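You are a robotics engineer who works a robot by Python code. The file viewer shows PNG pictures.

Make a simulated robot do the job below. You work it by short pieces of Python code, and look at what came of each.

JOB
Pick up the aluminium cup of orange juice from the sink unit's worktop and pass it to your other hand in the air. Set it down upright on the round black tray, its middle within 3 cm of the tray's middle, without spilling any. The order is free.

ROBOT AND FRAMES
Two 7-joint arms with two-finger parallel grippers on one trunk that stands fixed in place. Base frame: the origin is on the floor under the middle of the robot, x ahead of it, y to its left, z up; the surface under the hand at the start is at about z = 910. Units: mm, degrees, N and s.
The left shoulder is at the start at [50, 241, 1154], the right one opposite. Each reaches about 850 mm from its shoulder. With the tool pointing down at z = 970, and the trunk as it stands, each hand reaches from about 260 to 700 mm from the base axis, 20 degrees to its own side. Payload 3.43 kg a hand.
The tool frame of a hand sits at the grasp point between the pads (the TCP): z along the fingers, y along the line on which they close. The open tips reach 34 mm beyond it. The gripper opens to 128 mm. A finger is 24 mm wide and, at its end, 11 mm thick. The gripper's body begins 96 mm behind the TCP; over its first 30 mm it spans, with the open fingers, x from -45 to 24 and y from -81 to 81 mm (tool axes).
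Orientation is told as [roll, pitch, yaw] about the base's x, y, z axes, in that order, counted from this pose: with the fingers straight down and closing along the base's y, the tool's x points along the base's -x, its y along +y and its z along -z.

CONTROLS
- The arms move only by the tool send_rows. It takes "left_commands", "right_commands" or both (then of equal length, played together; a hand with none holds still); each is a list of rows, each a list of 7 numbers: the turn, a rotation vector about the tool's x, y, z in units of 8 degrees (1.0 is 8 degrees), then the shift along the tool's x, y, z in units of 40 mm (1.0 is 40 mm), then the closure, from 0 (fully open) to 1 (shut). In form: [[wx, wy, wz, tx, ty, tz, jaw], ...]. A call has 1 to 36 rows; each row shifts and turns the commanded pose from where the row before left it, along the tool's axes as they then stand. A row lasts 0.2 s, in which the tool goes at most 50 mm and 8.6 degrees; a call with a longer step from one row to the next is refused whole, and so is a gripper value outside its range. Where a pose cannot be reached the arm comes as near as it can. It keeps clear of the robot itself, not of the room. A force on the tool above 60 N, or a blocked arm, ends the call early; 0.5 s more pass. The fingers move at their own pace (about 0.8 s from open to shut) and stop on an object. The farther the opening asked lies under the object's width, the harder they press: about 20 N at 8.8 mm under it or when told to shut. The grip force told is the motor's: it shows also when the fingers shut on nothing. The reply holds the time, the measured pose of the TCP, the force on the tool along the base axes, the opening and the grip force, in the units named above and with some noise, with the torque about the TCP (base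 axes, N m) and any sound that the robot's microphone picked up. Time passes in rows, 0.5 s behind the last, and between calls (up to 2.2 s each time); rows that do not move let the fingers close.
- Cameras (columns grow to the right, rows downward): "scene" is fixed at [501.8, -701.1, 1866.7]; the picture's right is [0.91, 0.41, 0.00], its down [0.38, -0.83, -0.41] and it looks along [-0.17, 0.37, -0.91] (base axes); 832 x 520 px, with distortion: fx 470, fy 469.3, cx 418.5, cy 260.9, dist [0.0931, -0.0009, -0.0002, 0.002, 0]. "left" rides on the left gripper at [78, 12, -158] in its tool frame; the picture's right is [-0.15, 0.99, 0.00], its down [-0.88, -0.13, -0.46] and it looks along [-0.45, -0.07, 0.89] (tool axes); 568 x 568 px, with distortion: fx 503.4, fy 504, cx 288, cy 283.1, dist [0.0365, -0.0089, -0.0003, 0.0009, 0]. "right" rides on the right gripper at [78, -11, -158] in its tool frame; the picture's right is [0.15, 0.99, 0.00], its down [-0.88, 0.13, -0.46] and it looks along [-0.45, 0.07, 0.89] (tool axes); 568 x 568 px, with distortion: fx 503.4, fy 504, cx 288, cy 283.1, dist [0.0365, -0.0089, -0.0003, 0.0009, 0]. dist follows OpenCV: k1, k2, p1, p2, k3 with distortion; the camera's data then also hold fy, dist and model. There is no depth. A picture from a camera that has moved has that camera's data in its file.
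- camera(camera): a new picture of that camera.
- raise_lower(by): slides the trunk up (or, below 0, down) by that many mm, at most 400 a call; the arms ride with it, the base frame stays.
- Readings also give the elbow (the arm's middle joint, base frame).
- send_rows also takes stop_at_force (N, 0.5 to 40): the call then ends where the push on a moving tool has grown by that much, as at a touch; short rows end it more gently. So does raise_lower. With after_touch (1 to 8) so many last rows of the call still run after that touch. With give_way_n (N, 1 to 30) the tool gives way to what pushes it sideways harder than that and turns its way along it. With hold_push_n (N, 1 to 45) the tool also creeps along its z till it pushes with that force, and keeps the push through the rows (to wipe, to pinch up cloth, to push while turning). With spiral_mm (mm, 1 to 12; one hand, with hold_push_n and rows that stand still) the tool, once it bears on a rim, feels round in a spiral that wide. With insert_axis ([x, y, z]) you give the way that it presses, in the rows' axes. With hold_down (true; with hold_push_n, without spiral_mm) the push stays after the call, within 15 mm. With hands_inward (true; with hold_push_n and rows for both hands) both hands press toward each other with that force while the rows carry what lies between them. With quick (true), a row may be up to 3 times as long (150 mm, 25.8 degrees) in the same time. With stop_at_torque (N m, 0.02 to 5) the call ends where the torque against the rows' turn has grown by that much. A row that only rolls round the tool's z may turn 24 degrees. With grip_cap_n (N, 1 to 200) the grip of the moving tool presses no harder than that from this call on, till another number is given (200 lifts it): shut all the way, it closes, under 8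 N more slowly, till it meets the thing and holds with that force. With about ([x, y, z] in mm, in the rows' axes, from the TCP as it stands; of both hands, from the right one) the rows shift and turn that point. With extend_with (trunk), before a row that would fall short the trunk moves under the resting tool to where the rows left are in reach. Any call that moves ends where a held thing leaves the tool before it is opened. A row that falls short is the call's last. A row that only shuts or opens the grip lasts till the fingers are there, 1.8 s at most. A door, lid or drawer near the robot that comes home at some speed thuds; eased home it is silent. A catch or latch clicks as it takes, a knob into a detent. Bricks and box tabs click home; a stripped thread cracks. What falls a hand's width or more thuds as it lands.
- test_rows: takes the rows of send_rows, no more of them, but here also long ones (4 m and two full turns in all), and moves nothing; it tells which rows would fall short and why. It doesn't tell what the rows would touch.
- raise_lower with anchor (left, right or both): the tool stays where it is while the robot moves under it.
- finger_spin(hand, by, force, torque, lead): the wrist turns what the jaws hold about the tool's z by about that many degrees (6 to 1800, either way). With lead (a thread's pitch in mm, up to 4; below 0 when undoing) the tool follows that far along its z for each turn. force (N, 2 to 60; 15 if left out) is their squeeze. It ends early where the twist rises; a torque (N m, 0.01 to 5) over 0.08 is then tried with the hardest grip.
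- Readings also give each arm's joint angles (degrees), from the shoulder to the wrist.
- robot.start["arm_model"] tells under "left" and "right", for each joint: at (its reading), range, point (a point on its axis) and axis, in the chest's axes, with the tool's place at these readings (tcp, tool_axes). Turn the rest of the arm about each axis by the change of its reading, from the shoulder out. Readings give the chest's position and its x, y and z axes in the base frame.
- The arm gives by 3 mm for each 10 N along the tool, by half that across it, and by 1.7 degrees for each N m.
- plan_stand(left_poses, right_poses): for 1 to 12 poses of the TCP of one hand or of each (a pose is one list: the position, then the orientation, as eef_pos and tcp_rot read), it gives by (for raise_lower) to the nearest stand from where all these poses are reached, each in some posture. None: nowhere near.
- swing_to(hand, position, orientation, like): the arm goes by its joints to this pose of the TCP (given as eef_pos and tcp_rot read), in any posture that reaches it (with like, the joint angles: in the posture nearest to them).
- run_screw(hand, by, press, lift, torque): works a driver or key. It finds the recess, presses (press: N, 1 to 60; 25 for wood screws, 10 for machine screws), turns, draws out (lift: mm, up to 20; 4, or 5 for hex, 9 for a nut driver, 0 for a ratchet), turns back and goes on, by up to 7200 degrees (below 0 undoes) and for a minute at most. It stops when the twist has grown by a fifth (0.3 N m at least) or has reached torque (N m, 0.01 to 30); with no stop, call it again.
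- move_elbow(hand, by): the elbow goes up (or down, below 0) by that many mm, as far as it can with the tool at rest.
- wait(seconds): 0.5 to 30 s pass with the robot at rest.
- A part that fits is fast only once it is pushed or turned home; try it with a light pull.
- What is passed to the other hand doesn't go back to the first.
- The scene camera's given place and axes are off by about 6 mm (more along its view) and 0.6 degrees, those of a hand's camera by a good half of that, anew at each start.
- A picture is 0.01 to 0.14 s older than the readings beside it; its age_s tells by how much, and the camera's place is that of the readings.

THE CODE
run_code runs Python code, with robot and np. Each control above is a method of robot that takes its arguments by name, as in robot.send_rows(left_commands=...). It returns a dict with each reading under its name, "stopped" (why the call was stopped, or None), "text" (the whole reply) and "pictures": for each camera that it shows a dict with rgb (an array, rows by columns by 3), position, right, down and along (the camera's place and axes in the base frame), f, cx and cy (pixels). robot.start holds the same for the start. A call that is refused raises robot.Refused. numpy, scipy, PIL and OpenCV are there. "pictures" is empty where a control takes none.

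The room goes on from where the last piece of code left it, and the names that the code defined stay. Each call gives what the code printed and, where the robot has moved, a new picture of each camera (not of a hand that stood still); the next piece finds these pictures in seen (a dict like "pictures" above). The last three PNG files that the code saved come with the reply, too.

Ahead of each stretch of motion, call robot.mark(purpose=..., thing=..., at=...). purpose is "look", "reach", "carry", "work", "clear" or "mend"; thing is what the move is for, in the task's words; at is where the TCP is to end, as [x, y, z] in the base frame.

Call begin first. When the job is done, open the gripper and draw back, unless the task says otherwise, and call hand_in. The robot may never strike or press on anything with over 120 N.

Request:
begin()

```text
The code runs in /workdir/runs/start0.
time: 0.0
left_eef_pos: [372.4, -20.1, 1237.4]
left_tcp_rot: [0.0, 0.0, 0.0]
left_force: [0.2, -0.1, -0.2]
left_torque: [0.02, 0.0, 0.0]
left_width: 128.0
left_grip_force: 0.0
left_joint angles: [129.4, 3.9, -81.8, 69.8, 125.5, -111.2, 75.7]
left_elbow: [287.9, 241.4, 1354.4]
right_eef_pos: [361.9, -491.8, 1224.7]
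right_tcp_rot: [0.0, -0.1, 0.0]
right_force: [-0.8, 0.0, -0.5]
right_torque: [0.0, 0.02, 0.01]
right_width: 128.1
right_grip_force: 0.0
right_joint angles: [122.2, -5.9, 72.2, 76.5, 60.6, 115.2, 97.5]
right_elbow: [308.2, -229.0, 1323.3]
trunk travel left (down, up): [-325.0, 76.0]
chest position: [-1.3, 0.1, 1153.0]
chest axes: [[1.0, -0.0002, 0.0], [0.0002, 1.0, 0.0], [0.0, 0.0, 1.0]]
at 0 s; pictures: scene, right, left
```

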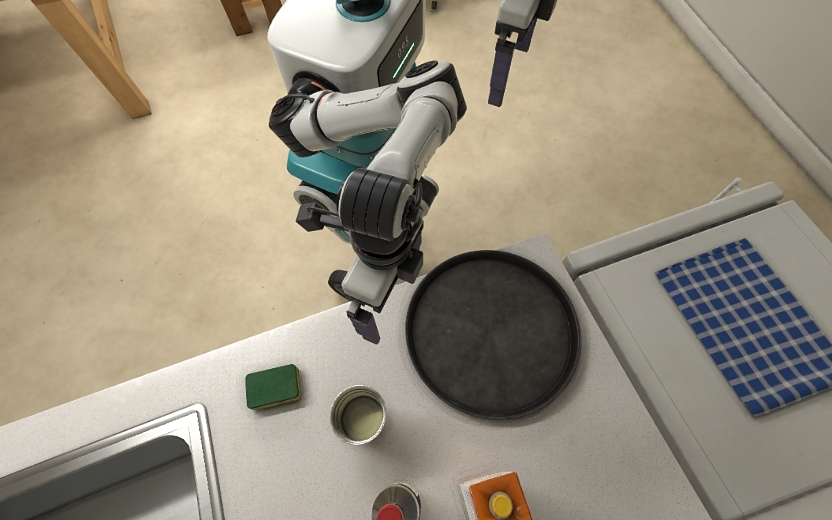

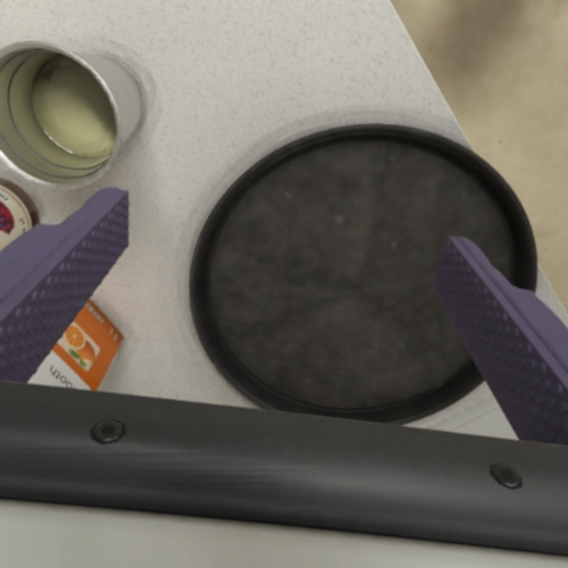

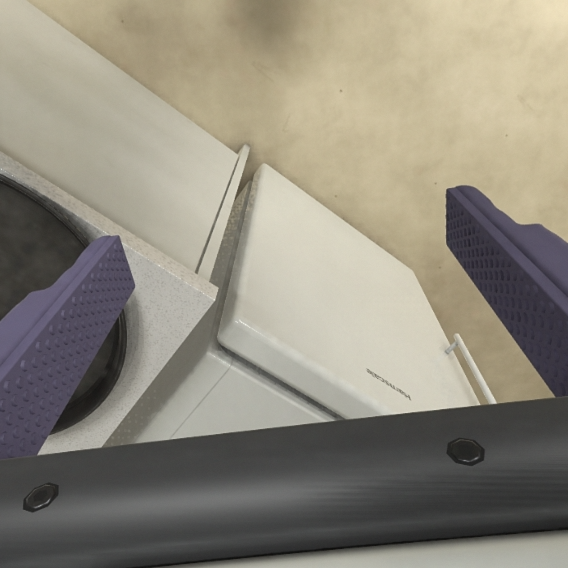

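```python
import cv2, json
from PIL import Image
S=robot.start
for k,v in S.items():
    if k not in('pictures','text'): print(k,v)
for c,p in S['pictures'].items():
    print(c,{k:(v if k!='rgb' else v.shape) for k,v in p.items()})
def crop(p,box,s,name):
    im=Image.fromarray(p['rgb']).crop(box)
    im=im.resize((im.width*s,im.height*s),Image.BICUBIC); im.save(name)
crop(S['pictures']['scene'],(300,360,560,520),5,'a.png')
crop(S['pictures']['right'],(0,0,200,400),4,'b.png')
crop(S['pictures']['scene'],(380,220,620,440),5,'c.png')
```

```text
stopped None
time 0.0
left_eef_pos [372.4, -20.1, 1237.4]
left_tcp_rot [0.0, 0.0, 0.0]
left_force [0.2, -0.1, -0.2]
left_torque [0.02, 0.0, 0.0]
left_width 128.0
left_grip_force 0.0
left_joint angles [129.4, 3.9, -81.8, 69.8, 125.5, -111.2, 75.7]
left_elbow [287.9, 241.4, 1354.4]
right_eef_pos [361.9, -491.8, 1224.7]
right_tcp_rot [0.0, -0.1, 0.0]
right_force [-0.8, 0.0, -0.5]
right_torque [0.0, 0.02, 0.01]
right_width 128.1
right_grip_force 0.0
right_joint angles [122.2, -5.9, 72.2, 76.5, 60.6, 115.2, 97.5]
right_elbow [308.2, -229.0, 1323.3]
trunk travel left (down, up) [-325.0, 76.0]
chest position [-1.3, 0.1, 1153.0]
chest axes [[1.0, -0.0002, 0.0], [0.0002, 1.0, 0.0], [0.0, 0.0, 1.0]]
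arm_model {'left': {'at': [129.39, 3.92, -81.85, 69.82, 125.53, -111.19, 75.68], 'range': [[-66.0, 170.0], [-23.0, 147.0], [-147.0, 147.0], [2.0, 144.0], [-164.0, 164.0], [-115.0, 115.0], [-172.0, 172.0]], 'point': [[50.0, 176.8, 0.0], [50.0, 241.2, 0.0], [121.7, 247.5, 58.9], [288.3, 242.6, 199.3], [325.1, 164.0, 244.9], [372.2, -20.3, 318.6], [372.2, -20.3, 263.6]], 'axis': [[0.0, -1.0, 0.0], [-0.6347, 0.0, 0.7728], [-0.771, -0.0684, -0.6332], [0.6357, -0.1415, -0.7588], [-0.2306, 0.9034, -0.3616], [-0.9689, -0.2473, 0.0001], [0.0, 0.0002, 1.0]], 'slides': [False, False, False, False, False, False, False], 'tcp': [372.2, -20.4, 82.6], 'tool_axes': [[-1.0, 0.0, 0.0], [0.0, 1.0, -0.0002], [0.0, -0.0002, -1.0]]}, 'right': {'at': [122.23, -5.86, 72.22, 76.53, 60.65, 115.16, 97.48], 'range': [[-66.0, 170.0], [-23.0, 147.0], [-147.0, 147.0], [2.0, 144.0], [-164.0, 164.0], [-115.0, 115.0], [-172.0, 172.0]], 'point': [[50.0, -176.7, 0.0], [50.0, -241.1, 0.0], [128.3, -231.7, 49.3], [309.3, -228.5, 170.7], [337.3, -308.2, 220.4], [361.3, -491.3, 307.1], [361.3, -491.3, 252.1]], 'axis': [[0.0, -1.0, 0.0], [0.5333, 0.0, -0.8459], [0.8415, 0.1021, 0.5305], [0.5342, -0.3038, -0.7889], [0.1176, -0.8974, 0.4253], [0.9915, 0.1299, 0.0], [0.0, -0.0001, -1.0]], 'slides': [False, False, False, False, False, False, False], 'tcp': [361.3, -491.3, 71.1], 'tool_axes': [[-1.0, 0.0003, 0.0], [0.0003, 1.0, -0.0001], [0.0, -0.0001, -1.0]]}}
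scene {'position': array([ 501.8, -701.1, 1866.7]), 'right': array([0.9106, 0.4133, 0.    ]), 'down': array([ 0.3771, -0.831 , -0.409 ]), 'along': array([-0.169 ,  0.3725, -0.9125]), 'f': 470.0, 'cx': 418.5, 'cy': 260.9, 'fy': 469.3, 'dist': array([ 0.0931, -0.0009, -0.0002,  0.002 ,  0.    ]), 'model': 'radial', 'age_s': 0.043, 'rgb': (520, 832, 3)}
right {'position': array([ 282.9, -503.4, 1383.5]), 'right': array([-0.1456,  0.9894,  0.0012]), 'down': array([0.8806, 0.129 , 0.456 ]), 'along': array([ 0.4509,  0.0674, -0.89  ]), 'f': 503.4, 'cx': 288.0, 'cy': 283.1, 'fy': 504.0, 'dist': array([ 0.0365, -0.0089, -0.0003,  0.0009,  0.    ]), 'model': 'radial', 'age_s': 0.03, 'rgb': (568, 568, 3)}
left {'position': array([ 295.3,   -9. , 1394.5]), 'right': array([ 1.460e-01,  9.893e-01, -5.000e-04]), 'down': array([ 0.8811, -0.1299,  0.4548]), 'along': array([ 0.4499, -0.0669, -0.8906]), 'f': 503.4, 'cx': 288.0, 'cy': 283.1, 'fy': 504.0, 'dist': array([ 0.0365, -0.0089, -0.0003,  0.0009,  0.    ]), 'model': 'radial', 'age_s': 0.024, 'rgb': (568, 568, 3)}
at 0 s; pictures: a.png, b.png, c.png
```

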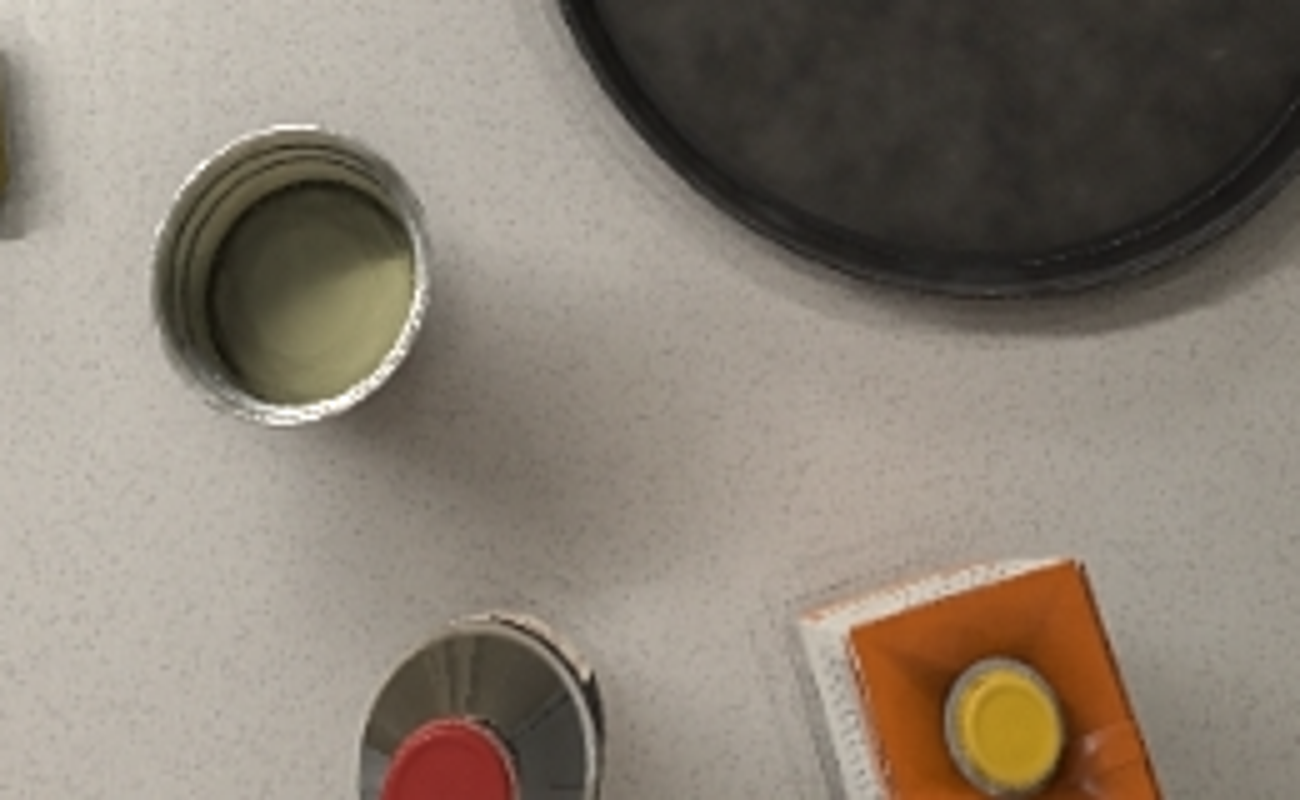

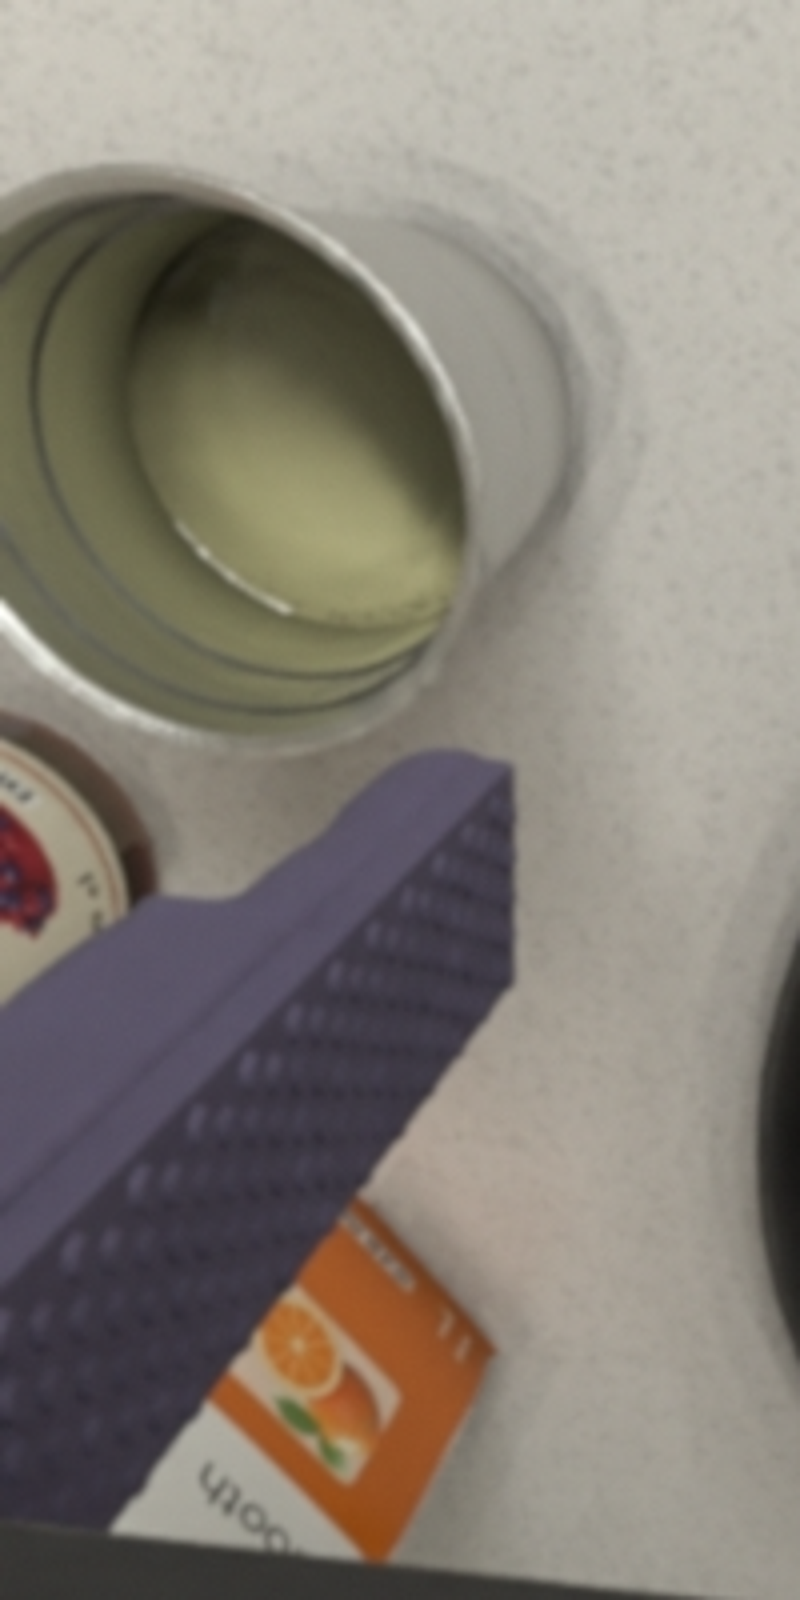

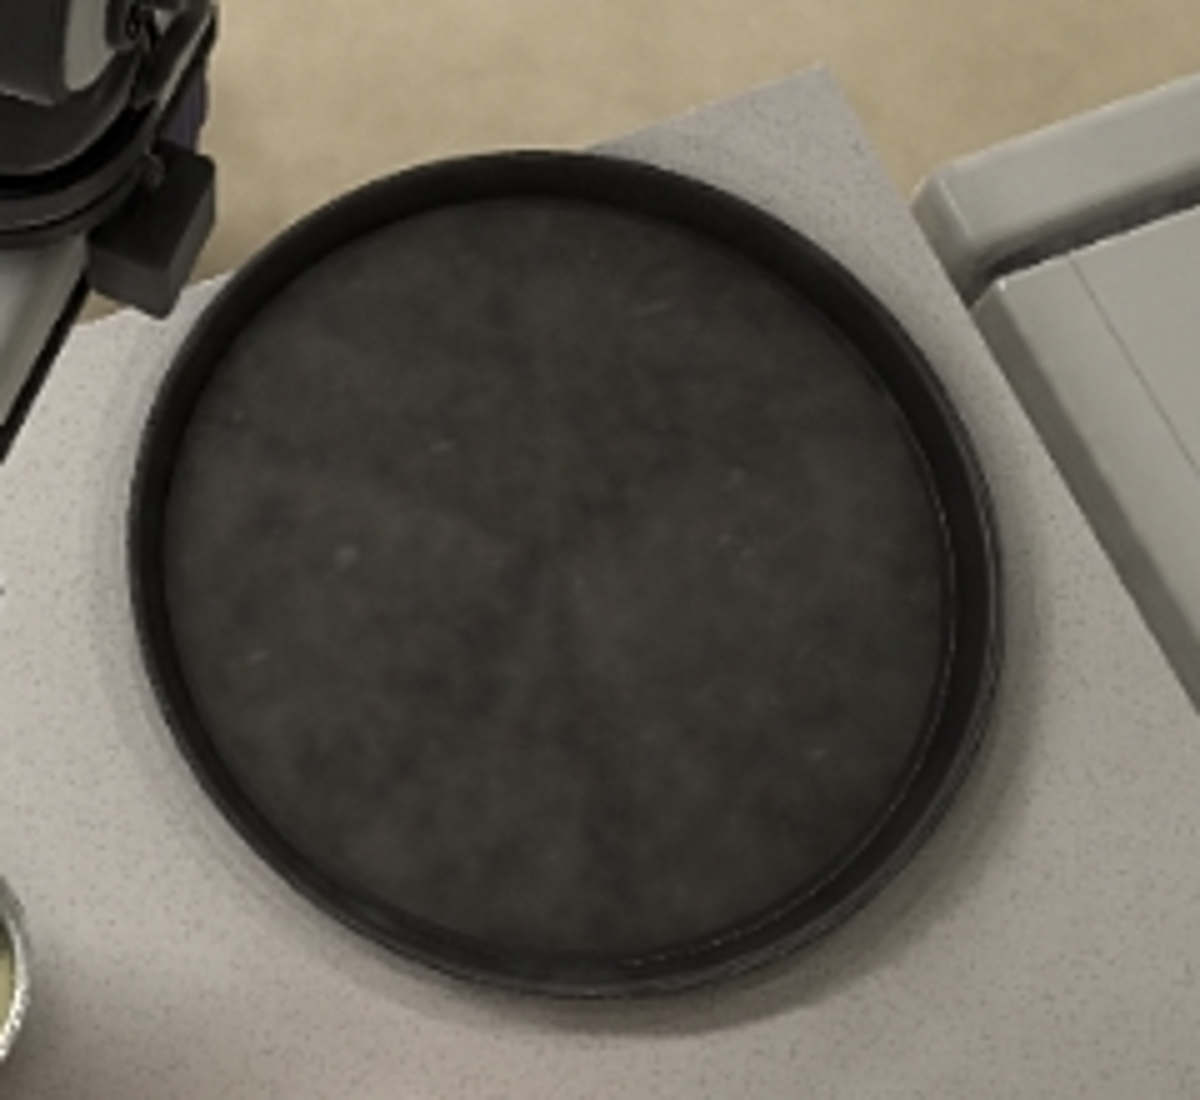

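```python
from scipy.optimize import least_squares
from scipy.spatial.transform import Rotation as Rot
def K(p): return np.array([[p['f'],0,p['cx']],[0,p.get('fy',p['f']),p['cy']],[0,0,1.]])
def CR(p): return np.array([p['right'],p['down'],p['along']])
def ray(p,uv):
    uv=np.array(uv,float).reshape(-1,1,2)
    n=cv2.undistortPoints(uv,K(p),np.array(p['dist'])).reshape(-1,2)
    d=np.c_[n,np.ones(len(n))]@CR(p)
    return d/np.linalg.norm(d,axis=1)[:,None]
def onz(p,uv,z):
    d=ray(p,uv); o=np.array(p['position'])
    return o+d*((z-o[2])/d[:,2])[:,None]
def proj(p,P):
    P=(np.array(P,float).reshape(-1,3)-p['position'])@CR(p).T
    return cv2.projectPoints(P,np.zeros(3),np.zeros(3),K(p),np.array(p['dist']))[0].reshape(-1,2)
def tri(obs):
    A=np.zeros((3,3));b=np.zeros(3)
    for p,uv in obs:
        d=ray(p,uv)[0];M=np.eye(3)-np.outer(d,d);A+=M;b+=M@p['position']
    X=np.linalg.solve(A,b)
    return X,[np.round(proj(p,X)[0]-uv,1) for p,uv in obs]
def fitc(P):
    A=np.c_[2*P[:,:2],np.ones(len(P))];s=np.linalg.lstsq(A,(P[:,:2]**2).sum(1),rcond=None)[0]
    r=np.sqrt(s[2]+s[0]**2+s[1]**2)
    return np.round([s[0],s[1],r,np.std(np.linalg.norm(P[:,:2]-s[:2],axis=1))],1)
sc,rc,lc=[S['pictures'][k] for k in('scene','right','left')]
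def un(pts,o,s): return (np.array(pts,float)+.5)/s-.5+o
rimS=un([(300,124),(230,140),(180,190),(151,280),(170,360),(220,410),(285,428),(350,408),(405,355),(432,270),(415,195),(370,145)],(300,360),5)
rimR=un([(130,162),(50,175),(0,200),(250,190),(350,255),(430,345),(480,480),(475,600),(420,700),(280,757),(150,735),(60,685),(0,635)],(0,0),4)
for z in range(980,1070,10): print(z,fitc(onz(sc,rimS,z)),fitc(onz(rc,rimR,z)))
trS=un([(540,150),(400,173),(280,235),(180,350),(128,530),(160,700),(260,860),(420,965),(600,1000),(780,955),(920,830),(1000,600),(960,440),(860,300),(700,185)],(380,220),5)
trR=[(375,124),(300,139),(240,178),(200,235),(190,285),(205,350),(250,400),(440,135),(490,170),(525,215),(537,265)]
for z in range(900,970,10): print('tray',z,fitc(onz(sc,trS,z)),fitc(onz(rc,trR,z)))
print('corner',tri([(sc,un([(823,65)],(380,220),5)[0]),(lc,(216,288))]))
print('mark',tri([(sc,un([(345,555)],(380,220),5)[0]),(rc,(339,219))]))
print('mark2',tri([(sc,un([(442,446)],(380,220),5)[0]),(rc,(394,244))]))
footR=un([(400,220),(470,250),(530,300),(565,370),(572,440),(555,510)],(0,0),4)
for z in(900,910,920): print('foot',fitc(onz(rc,footR,z)))
print('sponge',onz(sc,[(246,375),(295,364),(300,399),(249,410)],935))
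print('edge',onz(sc,[(0,426),(340,306),(544,233),(700,510)],910))
print('can',onz(sc,[(397,507)],1050),onz(sc,[(390,516)],1110), 'carton',onz(sc,[(470,486),(516,472),(500,505)],1100),onz(sc,[(460,484)],910),onz(rc,[(124,338)],910))
```

```text
980 [ 3.626e+02 -6.570e+02  5.060e+01  5.000e-01] [ 3.751e+02 -6.741e+02  5.390e+01  3.000e-01]
990 [ 3.641e+02 -6.575e+02  5.000e+01  5.000e-01] [ 3.728e+02 -6.699e+02  5.260e+01  3.000e-01]
1000 [ 3.657e+02 -6.580e+02  4.940e+01  5.000e-01] [ 3.705e+02 -6.657e+02  5.120e+01  3.000e-01]
1010 [ 3.673e+02 -6.585e+02  4.890e+01  5.000e-01] [ 3.683e+02 -6.614e+02  4.990e+01  3.000e-01]
1020 [ 3.689e+02 -6.590e+02  4.830e+01  5.000e-01] [ 3.660e+02 -6.572e+02  4.860e+01  3.000e-01]
1030 [ 3.704e+02 -6.595e+02  4.770e+01  5.000e-01] [ 3.637e+02 -6.530e+02  4.720e+01  3.000e-01]
1040 [ 3.72e+02 -6.60e+02  4.71e+01  5.00e-01] [ 3.614e+02 -6.487e+02  4.590e+01  3.000e-01]
1050 [ 3.736e+02 -6.605e+02  4.660e+01  5.000e-01] [ 3.591e+02 -6.445e+02  4.460e+01  3.000e-01]
1060 [ 3.751e+02 -6.610e+02  4.600e+01  5.000e-01] [ 3.568e+02 -6.403e+02  4.320e+01  2.000e-01]
tray 900 [ 525.2 -384.7  180.9    1.3] [ 538.3 -385.2  186.6    0.9]
tray 910 [ 524.9 -388.   179.1    1.3] [ 533.  -387.6  182.7    0.9]
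tray 920 [ 524.7 -391.2  177.2    1.3] [ 527.8 -390.1  178.9    0.8]
tray 930 [ 524.4 -394.5  175.3    1.3] [ 522.5 -392.5  175.     0.8]
tray 940 [ 524.2 -397.8  173.5    1.3] [ 517.2 -394.9  171.2    0.8]
tray 950 [ 524.  -401.1  171.6    1.3] [ 511.9 -397.4  167.3    0.8]
tray 960 [ 523.7 -404.3  169.7    1.2] [ 506.6 -399.8  163.4    0.8]
corner (array([ 549.68007466, -124.23079889,  895.19859098]), [array([-3.5,  0.6]), array([3.9, 5.8])])
mark (array([ 447.41201439, -427.18628196,  902.12184768]), [array([ 0.2, -0.2]), array([-0.5, -0.3])])
mark2 (array([ 466.46294537, -365.44852344,  901.08453827]), [array([ 0.1, -0.2]), array([-0.3, -0.2])])
foot [ 3.696e+02 -6.614e+02  3.800e+01  3.000e-01]
foot [ 3.678e+02 -6.582e+02  3.730e+01  3.000e-01]
foot [ 3.660e+02 -6.549e+02  3.650e+01  3.000e-01]
sponge [[ 125.5355719  -678.84457602  935.        ]
 [ 200.25012275 -622.96567276  935.        ]
 [ 243.07492677 -675.87212747  935.        ]
 [ 166.70578485 -730.68261792  935.        ]]
edge [[-232.63185314 -925.00574216  910.        ]
 [ 215.70660907 -475.94354021  910.        ]
 [ 555.50202348 -129.33652001  910.        ]
 [ 960.85993823 -539.80125568  910.        ]]
can [[ 489.39843904 -753.30268873 1050.        ]] [[ 486.04806521 -763.07802514 1110.        ]] carton [[ 574.87900056 -682.70454813 1100.        ]
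 [ 629.01304092 -637.56631148 1100.        ]
 [ 621.82177421 -686.64323326 1100.        ]] [[ 575.48658312 -682.79920868  910.        ]] [[ 617.27177107 -638.48933426  910.        ]]
at 0 s; pictures: none, as the robot has not moved
```

```python
np.set_printoptions(suppress=True,precision=1,linewidth=160)
R0=np.diag([-1.,1,-1])
def Rof(rpy): return Rot.from_euler('xyz',rpy,degrees=True).as_matrix()@R0
def rpyof(R): return Rot.from_matrix(R@R0.T).as_euler('xyz',degrees=True)
AM=S['arm_model']
def fk(h,q,full=False):
    m=AM[h];R=np.eye(3);t=np.zeros(3);pts=[]
    for i in range(7):
        a=np.array(m['axis'][i]);a=a/np.linalg.norm(a);p=np.array(m['point'][i])
        pts.append(R@p+t)
        Ri=Rot.from_rotvec(a*np.radians(q[i]-m['at'][i])).as_matrix()
        t=t+R@(p-Ri@p);R=R@Ri
    P=R@np.array(m['tcp'])+t;RT=R@np.array(m['tool_axes']).T
    return (P,RT,np.array(pts)) if full else (P,RT)
def side(az,dn,flip=False):
    # fingers point along azimuth az, dn degrees below level; camera (tool +x) up
    a,d=np.radians([az,dn]);z=np.array([np.cos(a)*np.cos(d),np.sin(a)*np.cos(d),-np.sin(d)])
    x=np.array([np.cos(a)*np.sin(d),np.sin(a)*np.sin(d),np.cos(d)])
    if flip:x=-x
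    return np.c_[x,np.cross(z,x),z]
def ik(h,P,R,q0,cz=None,w=0.02,margin=1):
    rg=np.array(AM[h]['range']);lo=rg[:,0]+margin;hi=rg[:,1]-margin
    q0=np.clip(q0,lo+.01,hi-.01)
    def f(x):
        p,r=fk(h,x[:7]);c=x[7] if cz is None else cz
        return np.r_[p+[0,0,c]-P,Rot.from_matrix(r@R.T).as_rotvec()*300,w*(x[:7]-q0),1e-3*(x[7]-1153)]
    s=least_squares(f,np.r_[q0,1100],bounds=(np.r_[lo,828],np.r_[hi,1229]))
    return s.x,np.linalg.norm(s.fun[:3]),np.degrees(np.linalg.norm(s.fun[3:6])/300)
for dn in(0,10,20,30):
  for az in(-50,-60,-70,-80):
    x,e,er=ik('left',np.array([524,-393,970]),side(az,dn),np.array([90,-20,-80,40,0,0,0.]),w=0.002)
    print(dn,az,x,round(e,1),round(er,1))
print(robot.plan_stand(left_poses=[[524,-393,970]+list(rpyof(side(-65,10)))])['text'])
```

```text
0 -50 [ 90.  -22.  -90.   63.4  -0.  -34.  -90.  970. ] 18.0 1.4
0 -60 [ 90.  -22.  -90.   57.3  -0.  -19.1 -90.  970.1] 4.0 0.2
0 -70 [  84.1  -22.   -89.3   49.3  -51.2   -1.9  -44.8 1007.4] 0.0 0.0
0 -80 [ 90.  -22.  -90.   42.3   0.1  15.4 -90.  970. ] 6.7 0.3
10 -50 [  90.   -22.   -90.    63.    17.   -34.6 -103.8 1009.2] 20.5 1.6
10 -60 [  90.   -22.   -90.    57.    28.3  -21.1 -116.7 1010.3] 7.2 0.3
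10 -70 [  90.   -22.   -90.    49.7   80.4  -10.1 -170.3 1010.8] 2.8 0.1
10 -80 [  90.   -22.   -90.    42.6  -33.6   17.8  -57.7 1010. ] 9.7 0.5
20 -50 [  90.   -22.   -90.    61.9   32.9  -36.5 -116.8 1046.2] 27.6 2.3
20 -60 [  90.   -22.   -90.    56.3   48.9  -25.9 -135.7 1047.8] 16.2 1.0
20 -70 [  90.   -22.   -90.    49.8  -95.2   19.4    5.5 1048.2] 12.7 0.6
20 -80 [  90.   -22.   -90.    43.4  -55.6   23.4  -37.  1047.4] 18.4 1.2
30 -50 [  90.   -22.   -90.    60.3   46.8  -39.4 -128.  1079.3] 38.9 3.5
30 -60 [  90.   -22.   -90.    55.4 -117.8   32.    32.5 1080.6] 29.8 2.3
30 -70 [  90.   -22.   -90.    49.9  -93.8   28.1    4.2 1081.1] 27.1 1.9
30 -80 [  90.   -22.   -90.    44.5  -68.5   30.1  -25.2 1080.3] 31.5 2.5
by: None
at 0 s; pictures: scene
```

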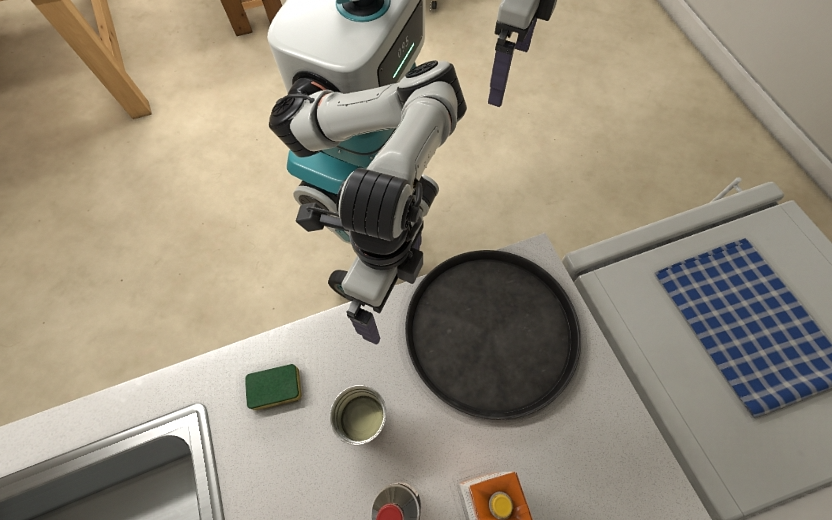

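```python
import time
TC=np.array([524,-393.])
t0=time.time()
for dn in(5,15,25):
  for az in(-55,-65,-75):
    out=[]
    for back in(0,15,30,45,60,90):
        u=np.array([np.cos(np.radians(az)),np.sin(np.radians(az))])
        p=TC-back*u
        r=robot.plan_stand(left_poses=[[p[0],p[1],975]+list(rpyof(side(az,dn)))])
        out.append(r.get('by'))
    print(dn,az,out,round(time.time()-t0))
print({k:v for k,v in r.items() if k!='pictures'})
```

```text
5 -55 [None, None, None, -100.0, -100.0, 0.0] 1
5 -65 [None, None, -100.0, -100.0, -100.0, -100.0] 1
5 -75 [None, None, -100.0, -100.0, -100.0, -100.0] 2
15 -55 [None, None, None, -100.0, -100.0, 0.0] 3
15 -65 [None, None, None, -100.0, -100.0, -100.0] 4
15 -75 [None, None, -100.0, -100.0, -100.0, -100.0] 4
25 -55 [None, None, None, None, None, -100.0] 5
25 -65 [None, None, None, -100.0, -100.0, -100.0] 6
25 -75 [None, None, None, -100.0, -100.0, -100.0] 7
{'stopped': None, 'text': 'by: -100.0', 'by': -100.0}
at 0 s; pictures: scene
```

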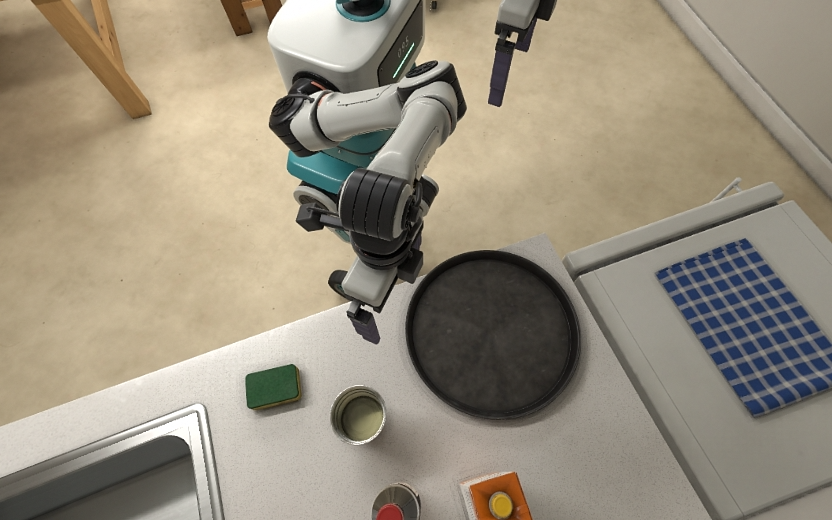

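```python
for dn in(0,5,10,15):
  for az in(-66,-70,-74):
    out=[]
    for back in(10,15,20,25,30,35):
        u=np.array([np.cos(np.radians(az)),np.sin(np.radians(az))])
        p=TC-back*u
        r=robot.plan_stand(left_poses=[[p[0],p[1],975]+list(rpyof(side(az,dn)))])
        out.append(r.get('by'))
    print(dn,az,out)
def rows_from(poses,jaws):
    out=[]
    for (P0,Ra),(P1,Rb),j in zip(poses[:-1],poses[1:],jaws):
        w=Rot.from_matrix(Ra.T@Rb).as_rotvec(degrees=True)/8
        t=Ra.T@(np.array(P1)-P0)/40
        out.append([float(v) for v in np.r_[w,t,j]])
    return out
L0=(np.array(S['left_eef_pos']),Rof(S['left_tcp_rot']))
RR0=(np.array(S['right_eef_pos']),Rof(S['right_tcp_rot']))
for zz in (1100,1150):
  r=robot.test_rows(left_commands=rows_from([L0,(np.array([420,-120,zz]),side(-70,10)),(np.array([500,-320,zz]),side(-70,10)),(np.array([524,-393,zz]),side(-70,10))],[0,0,0]))
  print(r['text'])
```

```text
solution.py:74: UserWarning: Gimbal lock detected. Setting third angle to zero since it is not possible to uniquely determine all angles.
0 -66 [None, None, -200.0, -200.0, -200.0, -200.0]
0 -70 [None, None, -200.0, -200.0, -200.0, -200.0]
0 -74 [None, None, -200.0, -200.0, -200.0, -200.0]
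5 -66 [None, None, -100.0, -100.0, -100.0, -100.0]
5 -70 [None, None, -100.0, -100.0, -100.0, -100.0]
5 -74 [None, None, -100.0, -100.0, -100.0, -100.0]
10 -66 [None, None, None, None, -100.0, -100.0]
10 -70 [None, None, -100.0, -100.0, -100.0, -100.0]
10 -74 [None, None, None, -100.0, -100.0, -100.0]
15 -66 [None, None, None, None, None, None]
15 -70 [None, None, None, -100.0, -100.0, -100.0]
15 -74 [None, None, None, -100.0, -100.0, -100.0]
left hand would fall short: row 3 (row 3: the arm would meet the robot's body; short by 36.0 mm and 0.0 degrees; no clear posture reaches the last pose from here; with extend_with the robot looks for a place from which the rows are in reach)
left hand would fall short: row 3 (row 3: the arm would meet the robot's body; short by 39.0 mm and 0.0 degrees; no clear posture reaches the last pose from here; with extend_with the robot looks for a place from which the rows are in reach)
at 0 s; pictures: scene
```

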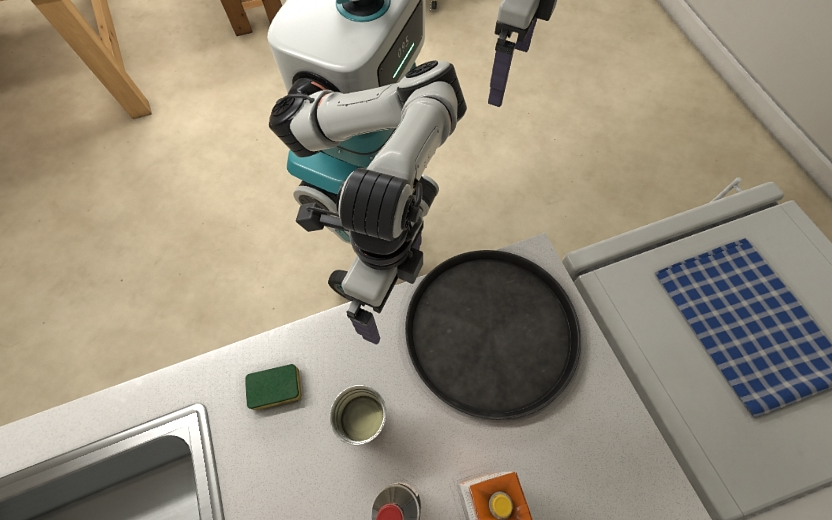

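```python
import warnings; warnings.filterwarnings('ignore')
def lpose(back,az,dn,z,lat=0):
    u=np.array([np.cos(np.radians(az)),np.sin(np.radians(az))]);p=TC-back*u+lat*np.array([-u[1],u[0]])
    return (np.array([p[0],p[1],z]),side(az,dn))
Raway=(np.array([250,-650,1250.]),R0)
for dn in(5,10,15):
 for az in(-65,-70,-75):
  for dz in(0,):
    zz=1153-236*np.sin(np.radians(dn))+dz
    backs=[60,40,35,30,25,20,15,10]
    L=[L0,lpose(260,az,dn,zz+40),lpose(120,az,dn,zz)]+[lpose(b,az,dn,zz) for b in backs]
    Rr=[RR0]+[Raway]*(len(L)-1)
    r=robot.test_rows(left_commands=rows_from(L,[0]*20),right_commands=rows_from(Rr,[0]*20))
    print(dn,az,dz,r['text'][:330])
print({k:v for k,v in r.items() if k!='pictures'})
```

```text
5 -65 0 left hand would fall short: row 4, 5, 6, 7, 8, 9, 10 (row 4: the arm would meet the robot's body; short by 13.0 mm and 0.0 degrees; no clear posture reaches the last pose from here; with extend_with the robot looks for a place from which the rows are in reach)
5 -70 0 left hand would fall short: row 8, 9, 10 (row 8: the arm would meet the robot's body; short by 6.0 mm and 0.0 degrees; no clear posture reaches the last pose from here; with extend_with the robot looks for a place from which the rows are in reach)
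5 -75 0 left hand would fall short: row 9, 10 (row 9: the arm would meet the robot's body; short by 3.0 mm and 0.0 degrees; no clear posture reaches the last pose from here; with extend_with the robot looks for a place from which the rows are in reach)
10 -65 0 left hand would fall short: row 3, 4, 5, 6, 7, 8, 9, 10 (row 3: the arm would meet the robot's body; short by 9.0 mm and 0.0 degrees; no clear posture reaches the last pose from here; with extend_with the robot looks for a place from which the rows are in reach)
10 -70 0 left hand would fall short: row 7, 8, 9, 10 (row 7: the arm would meet the robot's body; short by 6.0 mm and 0.0 degrees; no clear posture reaches the last pose from here; with extend_with the robot looks for a place from which the rows are in reach)
10 -75 0 left hand would fall short: row 9, 10 (row 9: the arm would meet the robot's body; short by 7.0 mm and 0.0 degrees; no clear posture reaches the last pose from here; with extend_with the robot looks for a place from which the rows are in reach)
15 -65 0 left hand would fall short: row 3, 4, 5, 6, 7, 8, 9, 10 (row 3: the arm would meet the robot's body; short by 31.0 mm and 0.0 degrees; no clear posture reaches the last pose from here; with extend_with the robot looks for a place from which the rows are in reach)
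15 -70 0 left hand would fall short: row 4, 5, 6, 7, 8, 9, 10 (row 4: the arm would meet the robot's body; short by 11.0 mm and 0.0 degrees; no clear posture reaches the last pose from here; with extend_with the robot looks for a place from which the rows are in reach)
15 -75 0 left hand would fall short: row 8, 9, 10 (row 8: the arm would meet the robot's body; short by 8.0 mm and 0.0 degrees; no clear posture reaches the last pose from here; with extend_with the robot looks for a place from which the rows are in reach)
{'stopped': None, 'text': "left hand would fall short: row 8, 9, 10 (row 8: the arm would meet the robot's body; short by 8.0 mm and 0.0 degrees; no clear posture reaches the last pose from here; with extend_with the robot looks for a place from which the rows are in reach)", 'left hand would fall short': "row 8, 9, 10 (row 8: the arm would meet the robot's body; short by 8.0 mm and 0.0 degrees; no clear posture reaches the last pose from here; with extend_with the robot looks for a place from which the rows are in reach)"}
at 0 s; pictures: scene
```

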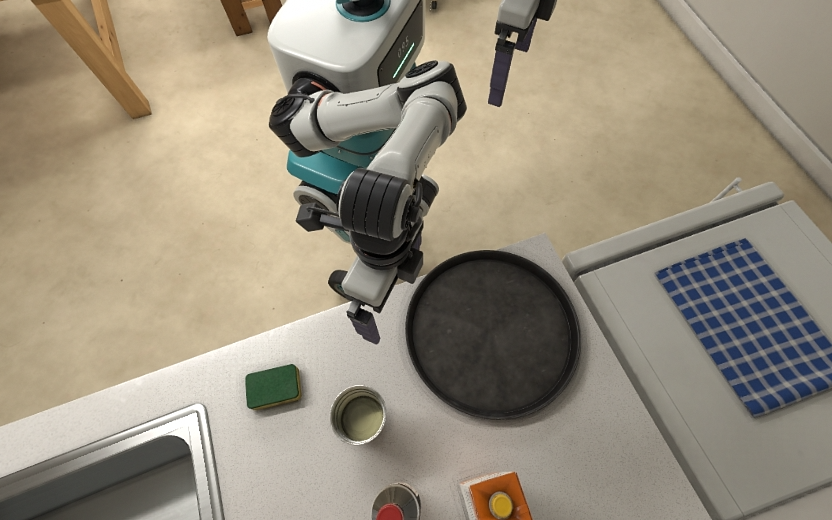

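```python
juS=un([(310,182),(250,200),(215,255),(210,310),(235,370),(290,402),(375,200),(410,255)],(300,360),5)
juR=un([(128,390),(140,320),(175,260),(140,460),(180,525),(230,578),(290,612),(370,628)],(0,0),4)
for z in range(930,1000,10): print('juice',z,fitc(onz(sc,juS,z)),fitc(onz(rc,juR,z)))
CUP=np.array([367.,-658.]);RIM=1018
def Rdown(yaw): return Rof([0,0,yaw])
for az in(-73,-76,-79):
 for zz in(1060,1085,1110):
    dn=10
    u=np.array([np.cos(np.radians(az)),np.sin(np.radians(az))])
    ch=TC-10*u; zr=zz+42
    yaw=az+90
    backs=[40,35,30,25,22,19,16]
    L=[L0,lpose(150,az,dn,zz),lpose(150,az,dn,zz),lpose(150,az,dn,zz),lpose(150,az,dn,zz)]+[lpose(b,az,dn,zz) for b in backs]
    Rr=[RR0,(np.r_[CUP,1075],Rdown(yaw)),(np.r_[CUP,1016],Rdown(yaw)),(np.r_[CUP,1080],Rdown(yaw)),(np.r_[ch,zr],Rdown(yaw))]+[(np.r_[ch,zr],Rdown(yaw))]*len(backs)
    L+=[lpose(25,az,dn,zz)]*3
    Rr+=[Rr[-1],(np.r_[ch,zr+60],Rdown(yaw)),(np.r_[380,-560,zr+80],Rdown(yaw))]
    r=robot.test_rows(left_commands=rows_from(L,[0]*30),right_commands=rows_from(Rr,[0]*30))
    print(az,zz,r['text'][:500])
```

```text
juice 930 [ 364.3 -657.1   38.9    0.7] [ 372.1 -667.2   41.3    0.3]
juice 940 [ 365.8 -657.6   38.5    0.7] [ 370.1 -663.6   40.4    0.3]
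juice 950 [ 367.2 -658.    38.1    0.7] [ 368.2 -660.    39.4    0.3]
juice 960 [ 368.7 -658.5   37.7    0.7] [ 366.2 -656.4   38.5    0.3]
juice 970 [ 370.2 -659.    37.3    0.7] [ 364.2 -652.7   37.6    0.2]
juice 980 [ 371.6 -659.4   36.9    0.7] [ 362.3 -649.1   36.7    0.2]
juice 990 [ 373.1 -659.9   36.4    0.7] [ 360.3 -645.5   35.8    0.2]
-73 1060 left hand would fall short: row 10, 11 (row 10: the arm would meet the robot's body; short by 4.0 mm and 0.0 degrees; another posture of the arm reaches the last pose; with extend_with the robot looks for a place from which the rows are in reach)
-73 1085 left hand would fall short: row 10, 11 (row 10: the arm would meet the robot's body; short by 3.0 mm and 0.0 degrees; another posture of the arm reaches the last pose; with extend_with the robot looks for a place from which the rows are in reach)
-73 1110 left hand would fall short: row 10, 11 (row 10: the arm would meet the robot's body; short by 4.0 mm and 0.0 degrees; another posture of the arm reaches the last pose; with extend_with the robot looks for a place from which the rows are in reach)
-76 1060 left hand would fall short: row 10, 11 (row 10: the arm would meet the robot's body; short by 4.0 mm and 0.0 degrees; another posture of the arm reaches the last pose; with extend_with the robot looks for a place from which the rows are in reach)
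-76 1085 left hand would fall short: row 11 (row 11: the arm would meet the robot's body; short by 6.0 mm and 0.0 degrees; another posture of the arm reaches the last pose; with extend_with the robot looks for a place from which the rows are in reach)
-76 1110 left hand would fall short: row 11 (row 11: the arm would meet the robot's body; short by 5.0 mm and 0.0 degrees; another posture of the arm reaches the last pose; with extend_with the robot looks for a place from which the rows are in reach)
-79 1060 left hand would fall short: row 9, 10, 11 (row 9: the arm would meet the robot's body; short by 5.0 mm and 0.0 degrees; the last pose is in reach with the trunk moved by -50.0 mm; with extend_with the robot looks for a place from which the rows are in reach)
-79 1085 left hand would fall short: row 9, 10, 11 (row 9: the arm would meet the robot's body; short by 3.0 mm and 0.0 degrees; another posture of the arm reaches the last pose; with extend_with the robot looks for a place from which the rows are in reach)
-79 1110 left hand would fall short: row 10, 11 (row 10: the arm would meet the robot's body; short by 5.0 mm and 0.0 degrees; another posture of the arm reaches the last pose; with extend_with the robot looks for a place from which the rows are in reach)
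at 0 s; pictures: scene
```

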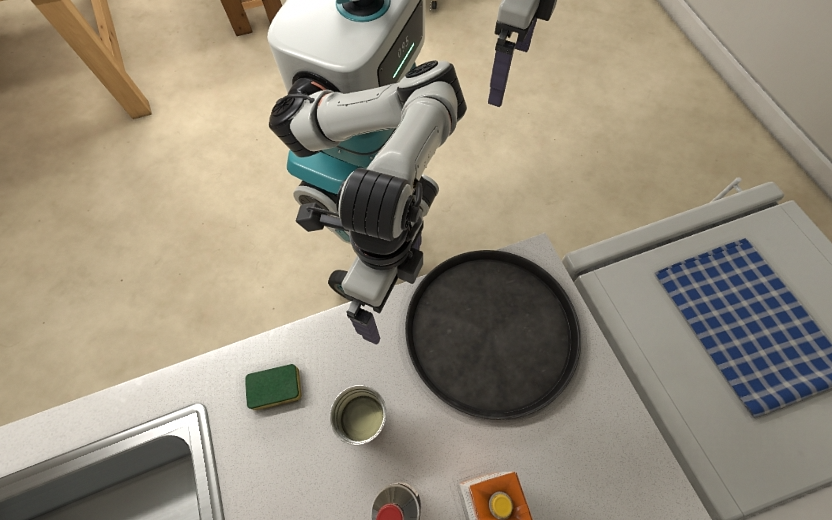

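```python
def prof(n,ramp=0.3):
    t=(np.arange(n)+.5)/n
    v=np.minimum(1,np.minimum(t,1-t)/ramp);v=np.sin(v*np.pi/2)
    return np.r_[0,np.cumsum(v)/v.sum()]
def line(A,B,n,ramp=.3):
    w=Rot.from_matrix(A[1].T@B[1]).as_rotvec()
    return [(A[0]+(B[0]-A[0])*s,A[1]@Rot.from_rotvec(w*s).as_matrix()) for s in prof(n,ramp)]
def mx(rows):
    a=np.array(rows);return round(np.linalg.norm(a[:,:3],axis=1).max()*8,1),round(np.linalg.norm(a[:,3:6],axis=1).max()*40,1)
def pose(r,h): return (np.array(r[h+'_eef_pos'],float),Rof(r[h+'_tcp_rot']))
AZ,DN=-75,10
Lpre=lpose(150,AZ,DN,1080); Rhov=(np.r_[CUP,1078],Rdown(0))
n=20
Lp=line(L0,Lpre,n,.22);Rp=line(RR0,Rhov,16,.35);Rp+= [Rp[-1]]*(n-16)
lr=rows_from(Lp,[0]*n);rr=rows_from(Rp,[0]*n)
print(mx(lr),mx(rr))
t=robot.test_rows(left_commands=lr,right_commands=rr)['text'];print(t)
ext=[lpose(b,AZ,DN,1080) for b in(120,90,60,40,30,25,22,19,16)]
print(robot.test_rows(left_commands=rows_from(Lp+ext,[0]*36),right_commands=rows_from(Rp+[Rp[-1]]*len(ext),[0]*36))['text'])
if 'short' not in t:
    robot.mark(purpose='reach',thing='aluminium cup of orange juice',at=[float(v) for v in Rhov[0]])
    r=robot.send_rows(left_commands=lr,right_commands=rr);print(r['text'])
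```

```text
(np.float64(7.4), np.float64(17.8)) (np.float64(0.0), np.float64(18.5))
every row is in reach
left hand would fall short: row 29 (row 29: the arm would meet the robot's body; short by 3.0 mm and 0.0 degrees; no clear posture reaches the last pose from here; with extend_with the robot looks for a place from which the rows are in reach)
time: 4.5
left_eef_pos: [486.0, -248.5, 1077.7]
left_tcp_rot: [-0.3, 79.8, 104.7]
left_force: [0.4, 0.2, 0.0]
left_torque: [0.03, -0.03, -0.03]
left_width: 128.0
left_grip_force: 0.0
left_joint angles: [101.2, 6.2, -109.1, 89.6, 134.6, 8.4, 148.2]
left_elbow: [354.9, 254.5, 1207.9]
right_eef_pos: [365.2, -657.3, 1077.8]
right_tcp_rot: [0.0, -0.1, 0.0]
right_force: [-0.7, -0.4, -0.1]
right_torque: [0.02, 0.02, 0.0]
right_width: 128.1
right_grip_force: 0.1
right_joint angles: [117.9, 19.7, 91.1, 60.6, 61.9, 93.6, 99.0]
right_elbow: [303.3, -366.6, 1287.3]
left joints allow a turn about the tool's z of: [140.0, -60.0]
right joints allow a turn about the tool's z of: [70.0, -300.0]
trunk travel left (down, up): [-325.0, 76.0]
chest position: [0.7, 0.8, 1152.6]
chest axes: [[1.0, 0.0, -0.0002], [0.0, 1.0, -0.0001], [0.0002, 0.0001, 1.0]]
at 4 s; pictures: scene, right, left
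```

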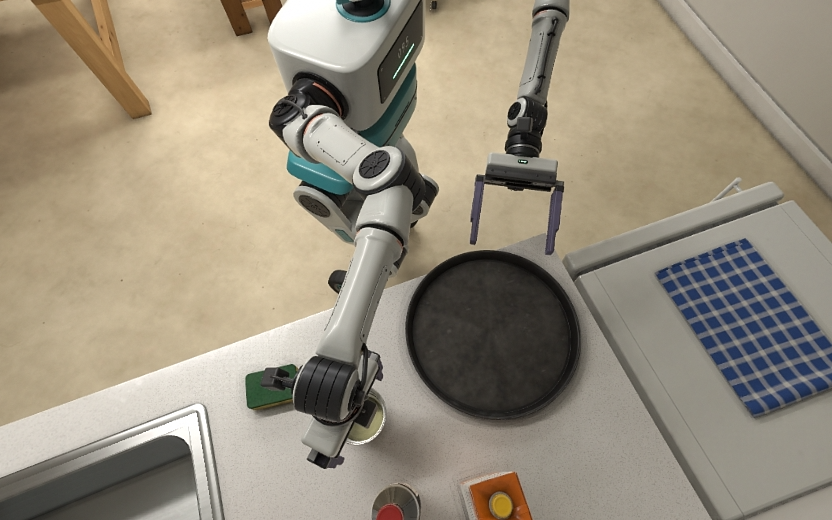

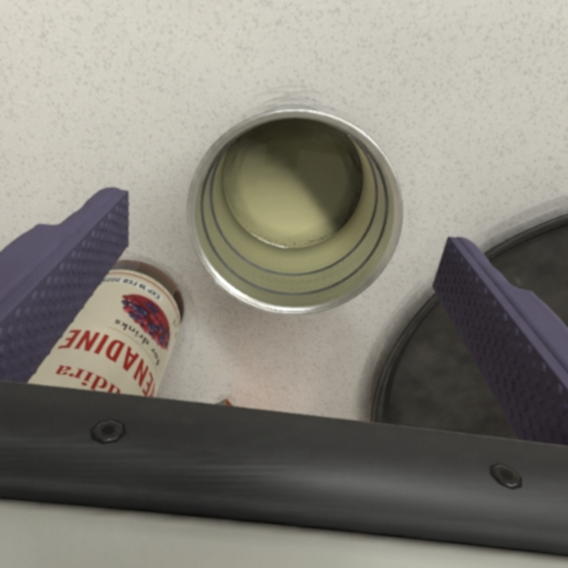

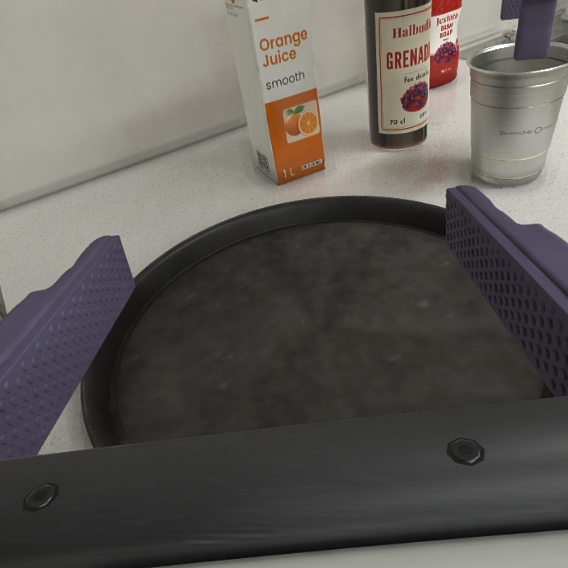

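```python
P1={k:dict(v) for k,v in seen.items()}
crop(P1['right'],(170,90,420,330),4,'a.png')
crop(P1['left'],(440,0,568,210),5,'b.png')
crop(P1['left'],(60,180,568,460),3,'c.png')
print({k:(v['position']) for k,v in P1.items()})
```

```text
{'scene': array([ 501.8, -701.1, 1866.7]), 'right': array([ 288. , -668.5, 1236.1]), 'left': array([ 439.5, -114.1, 1183.6])}
at 4 s; pictures: a.png, b.png, c.png
```

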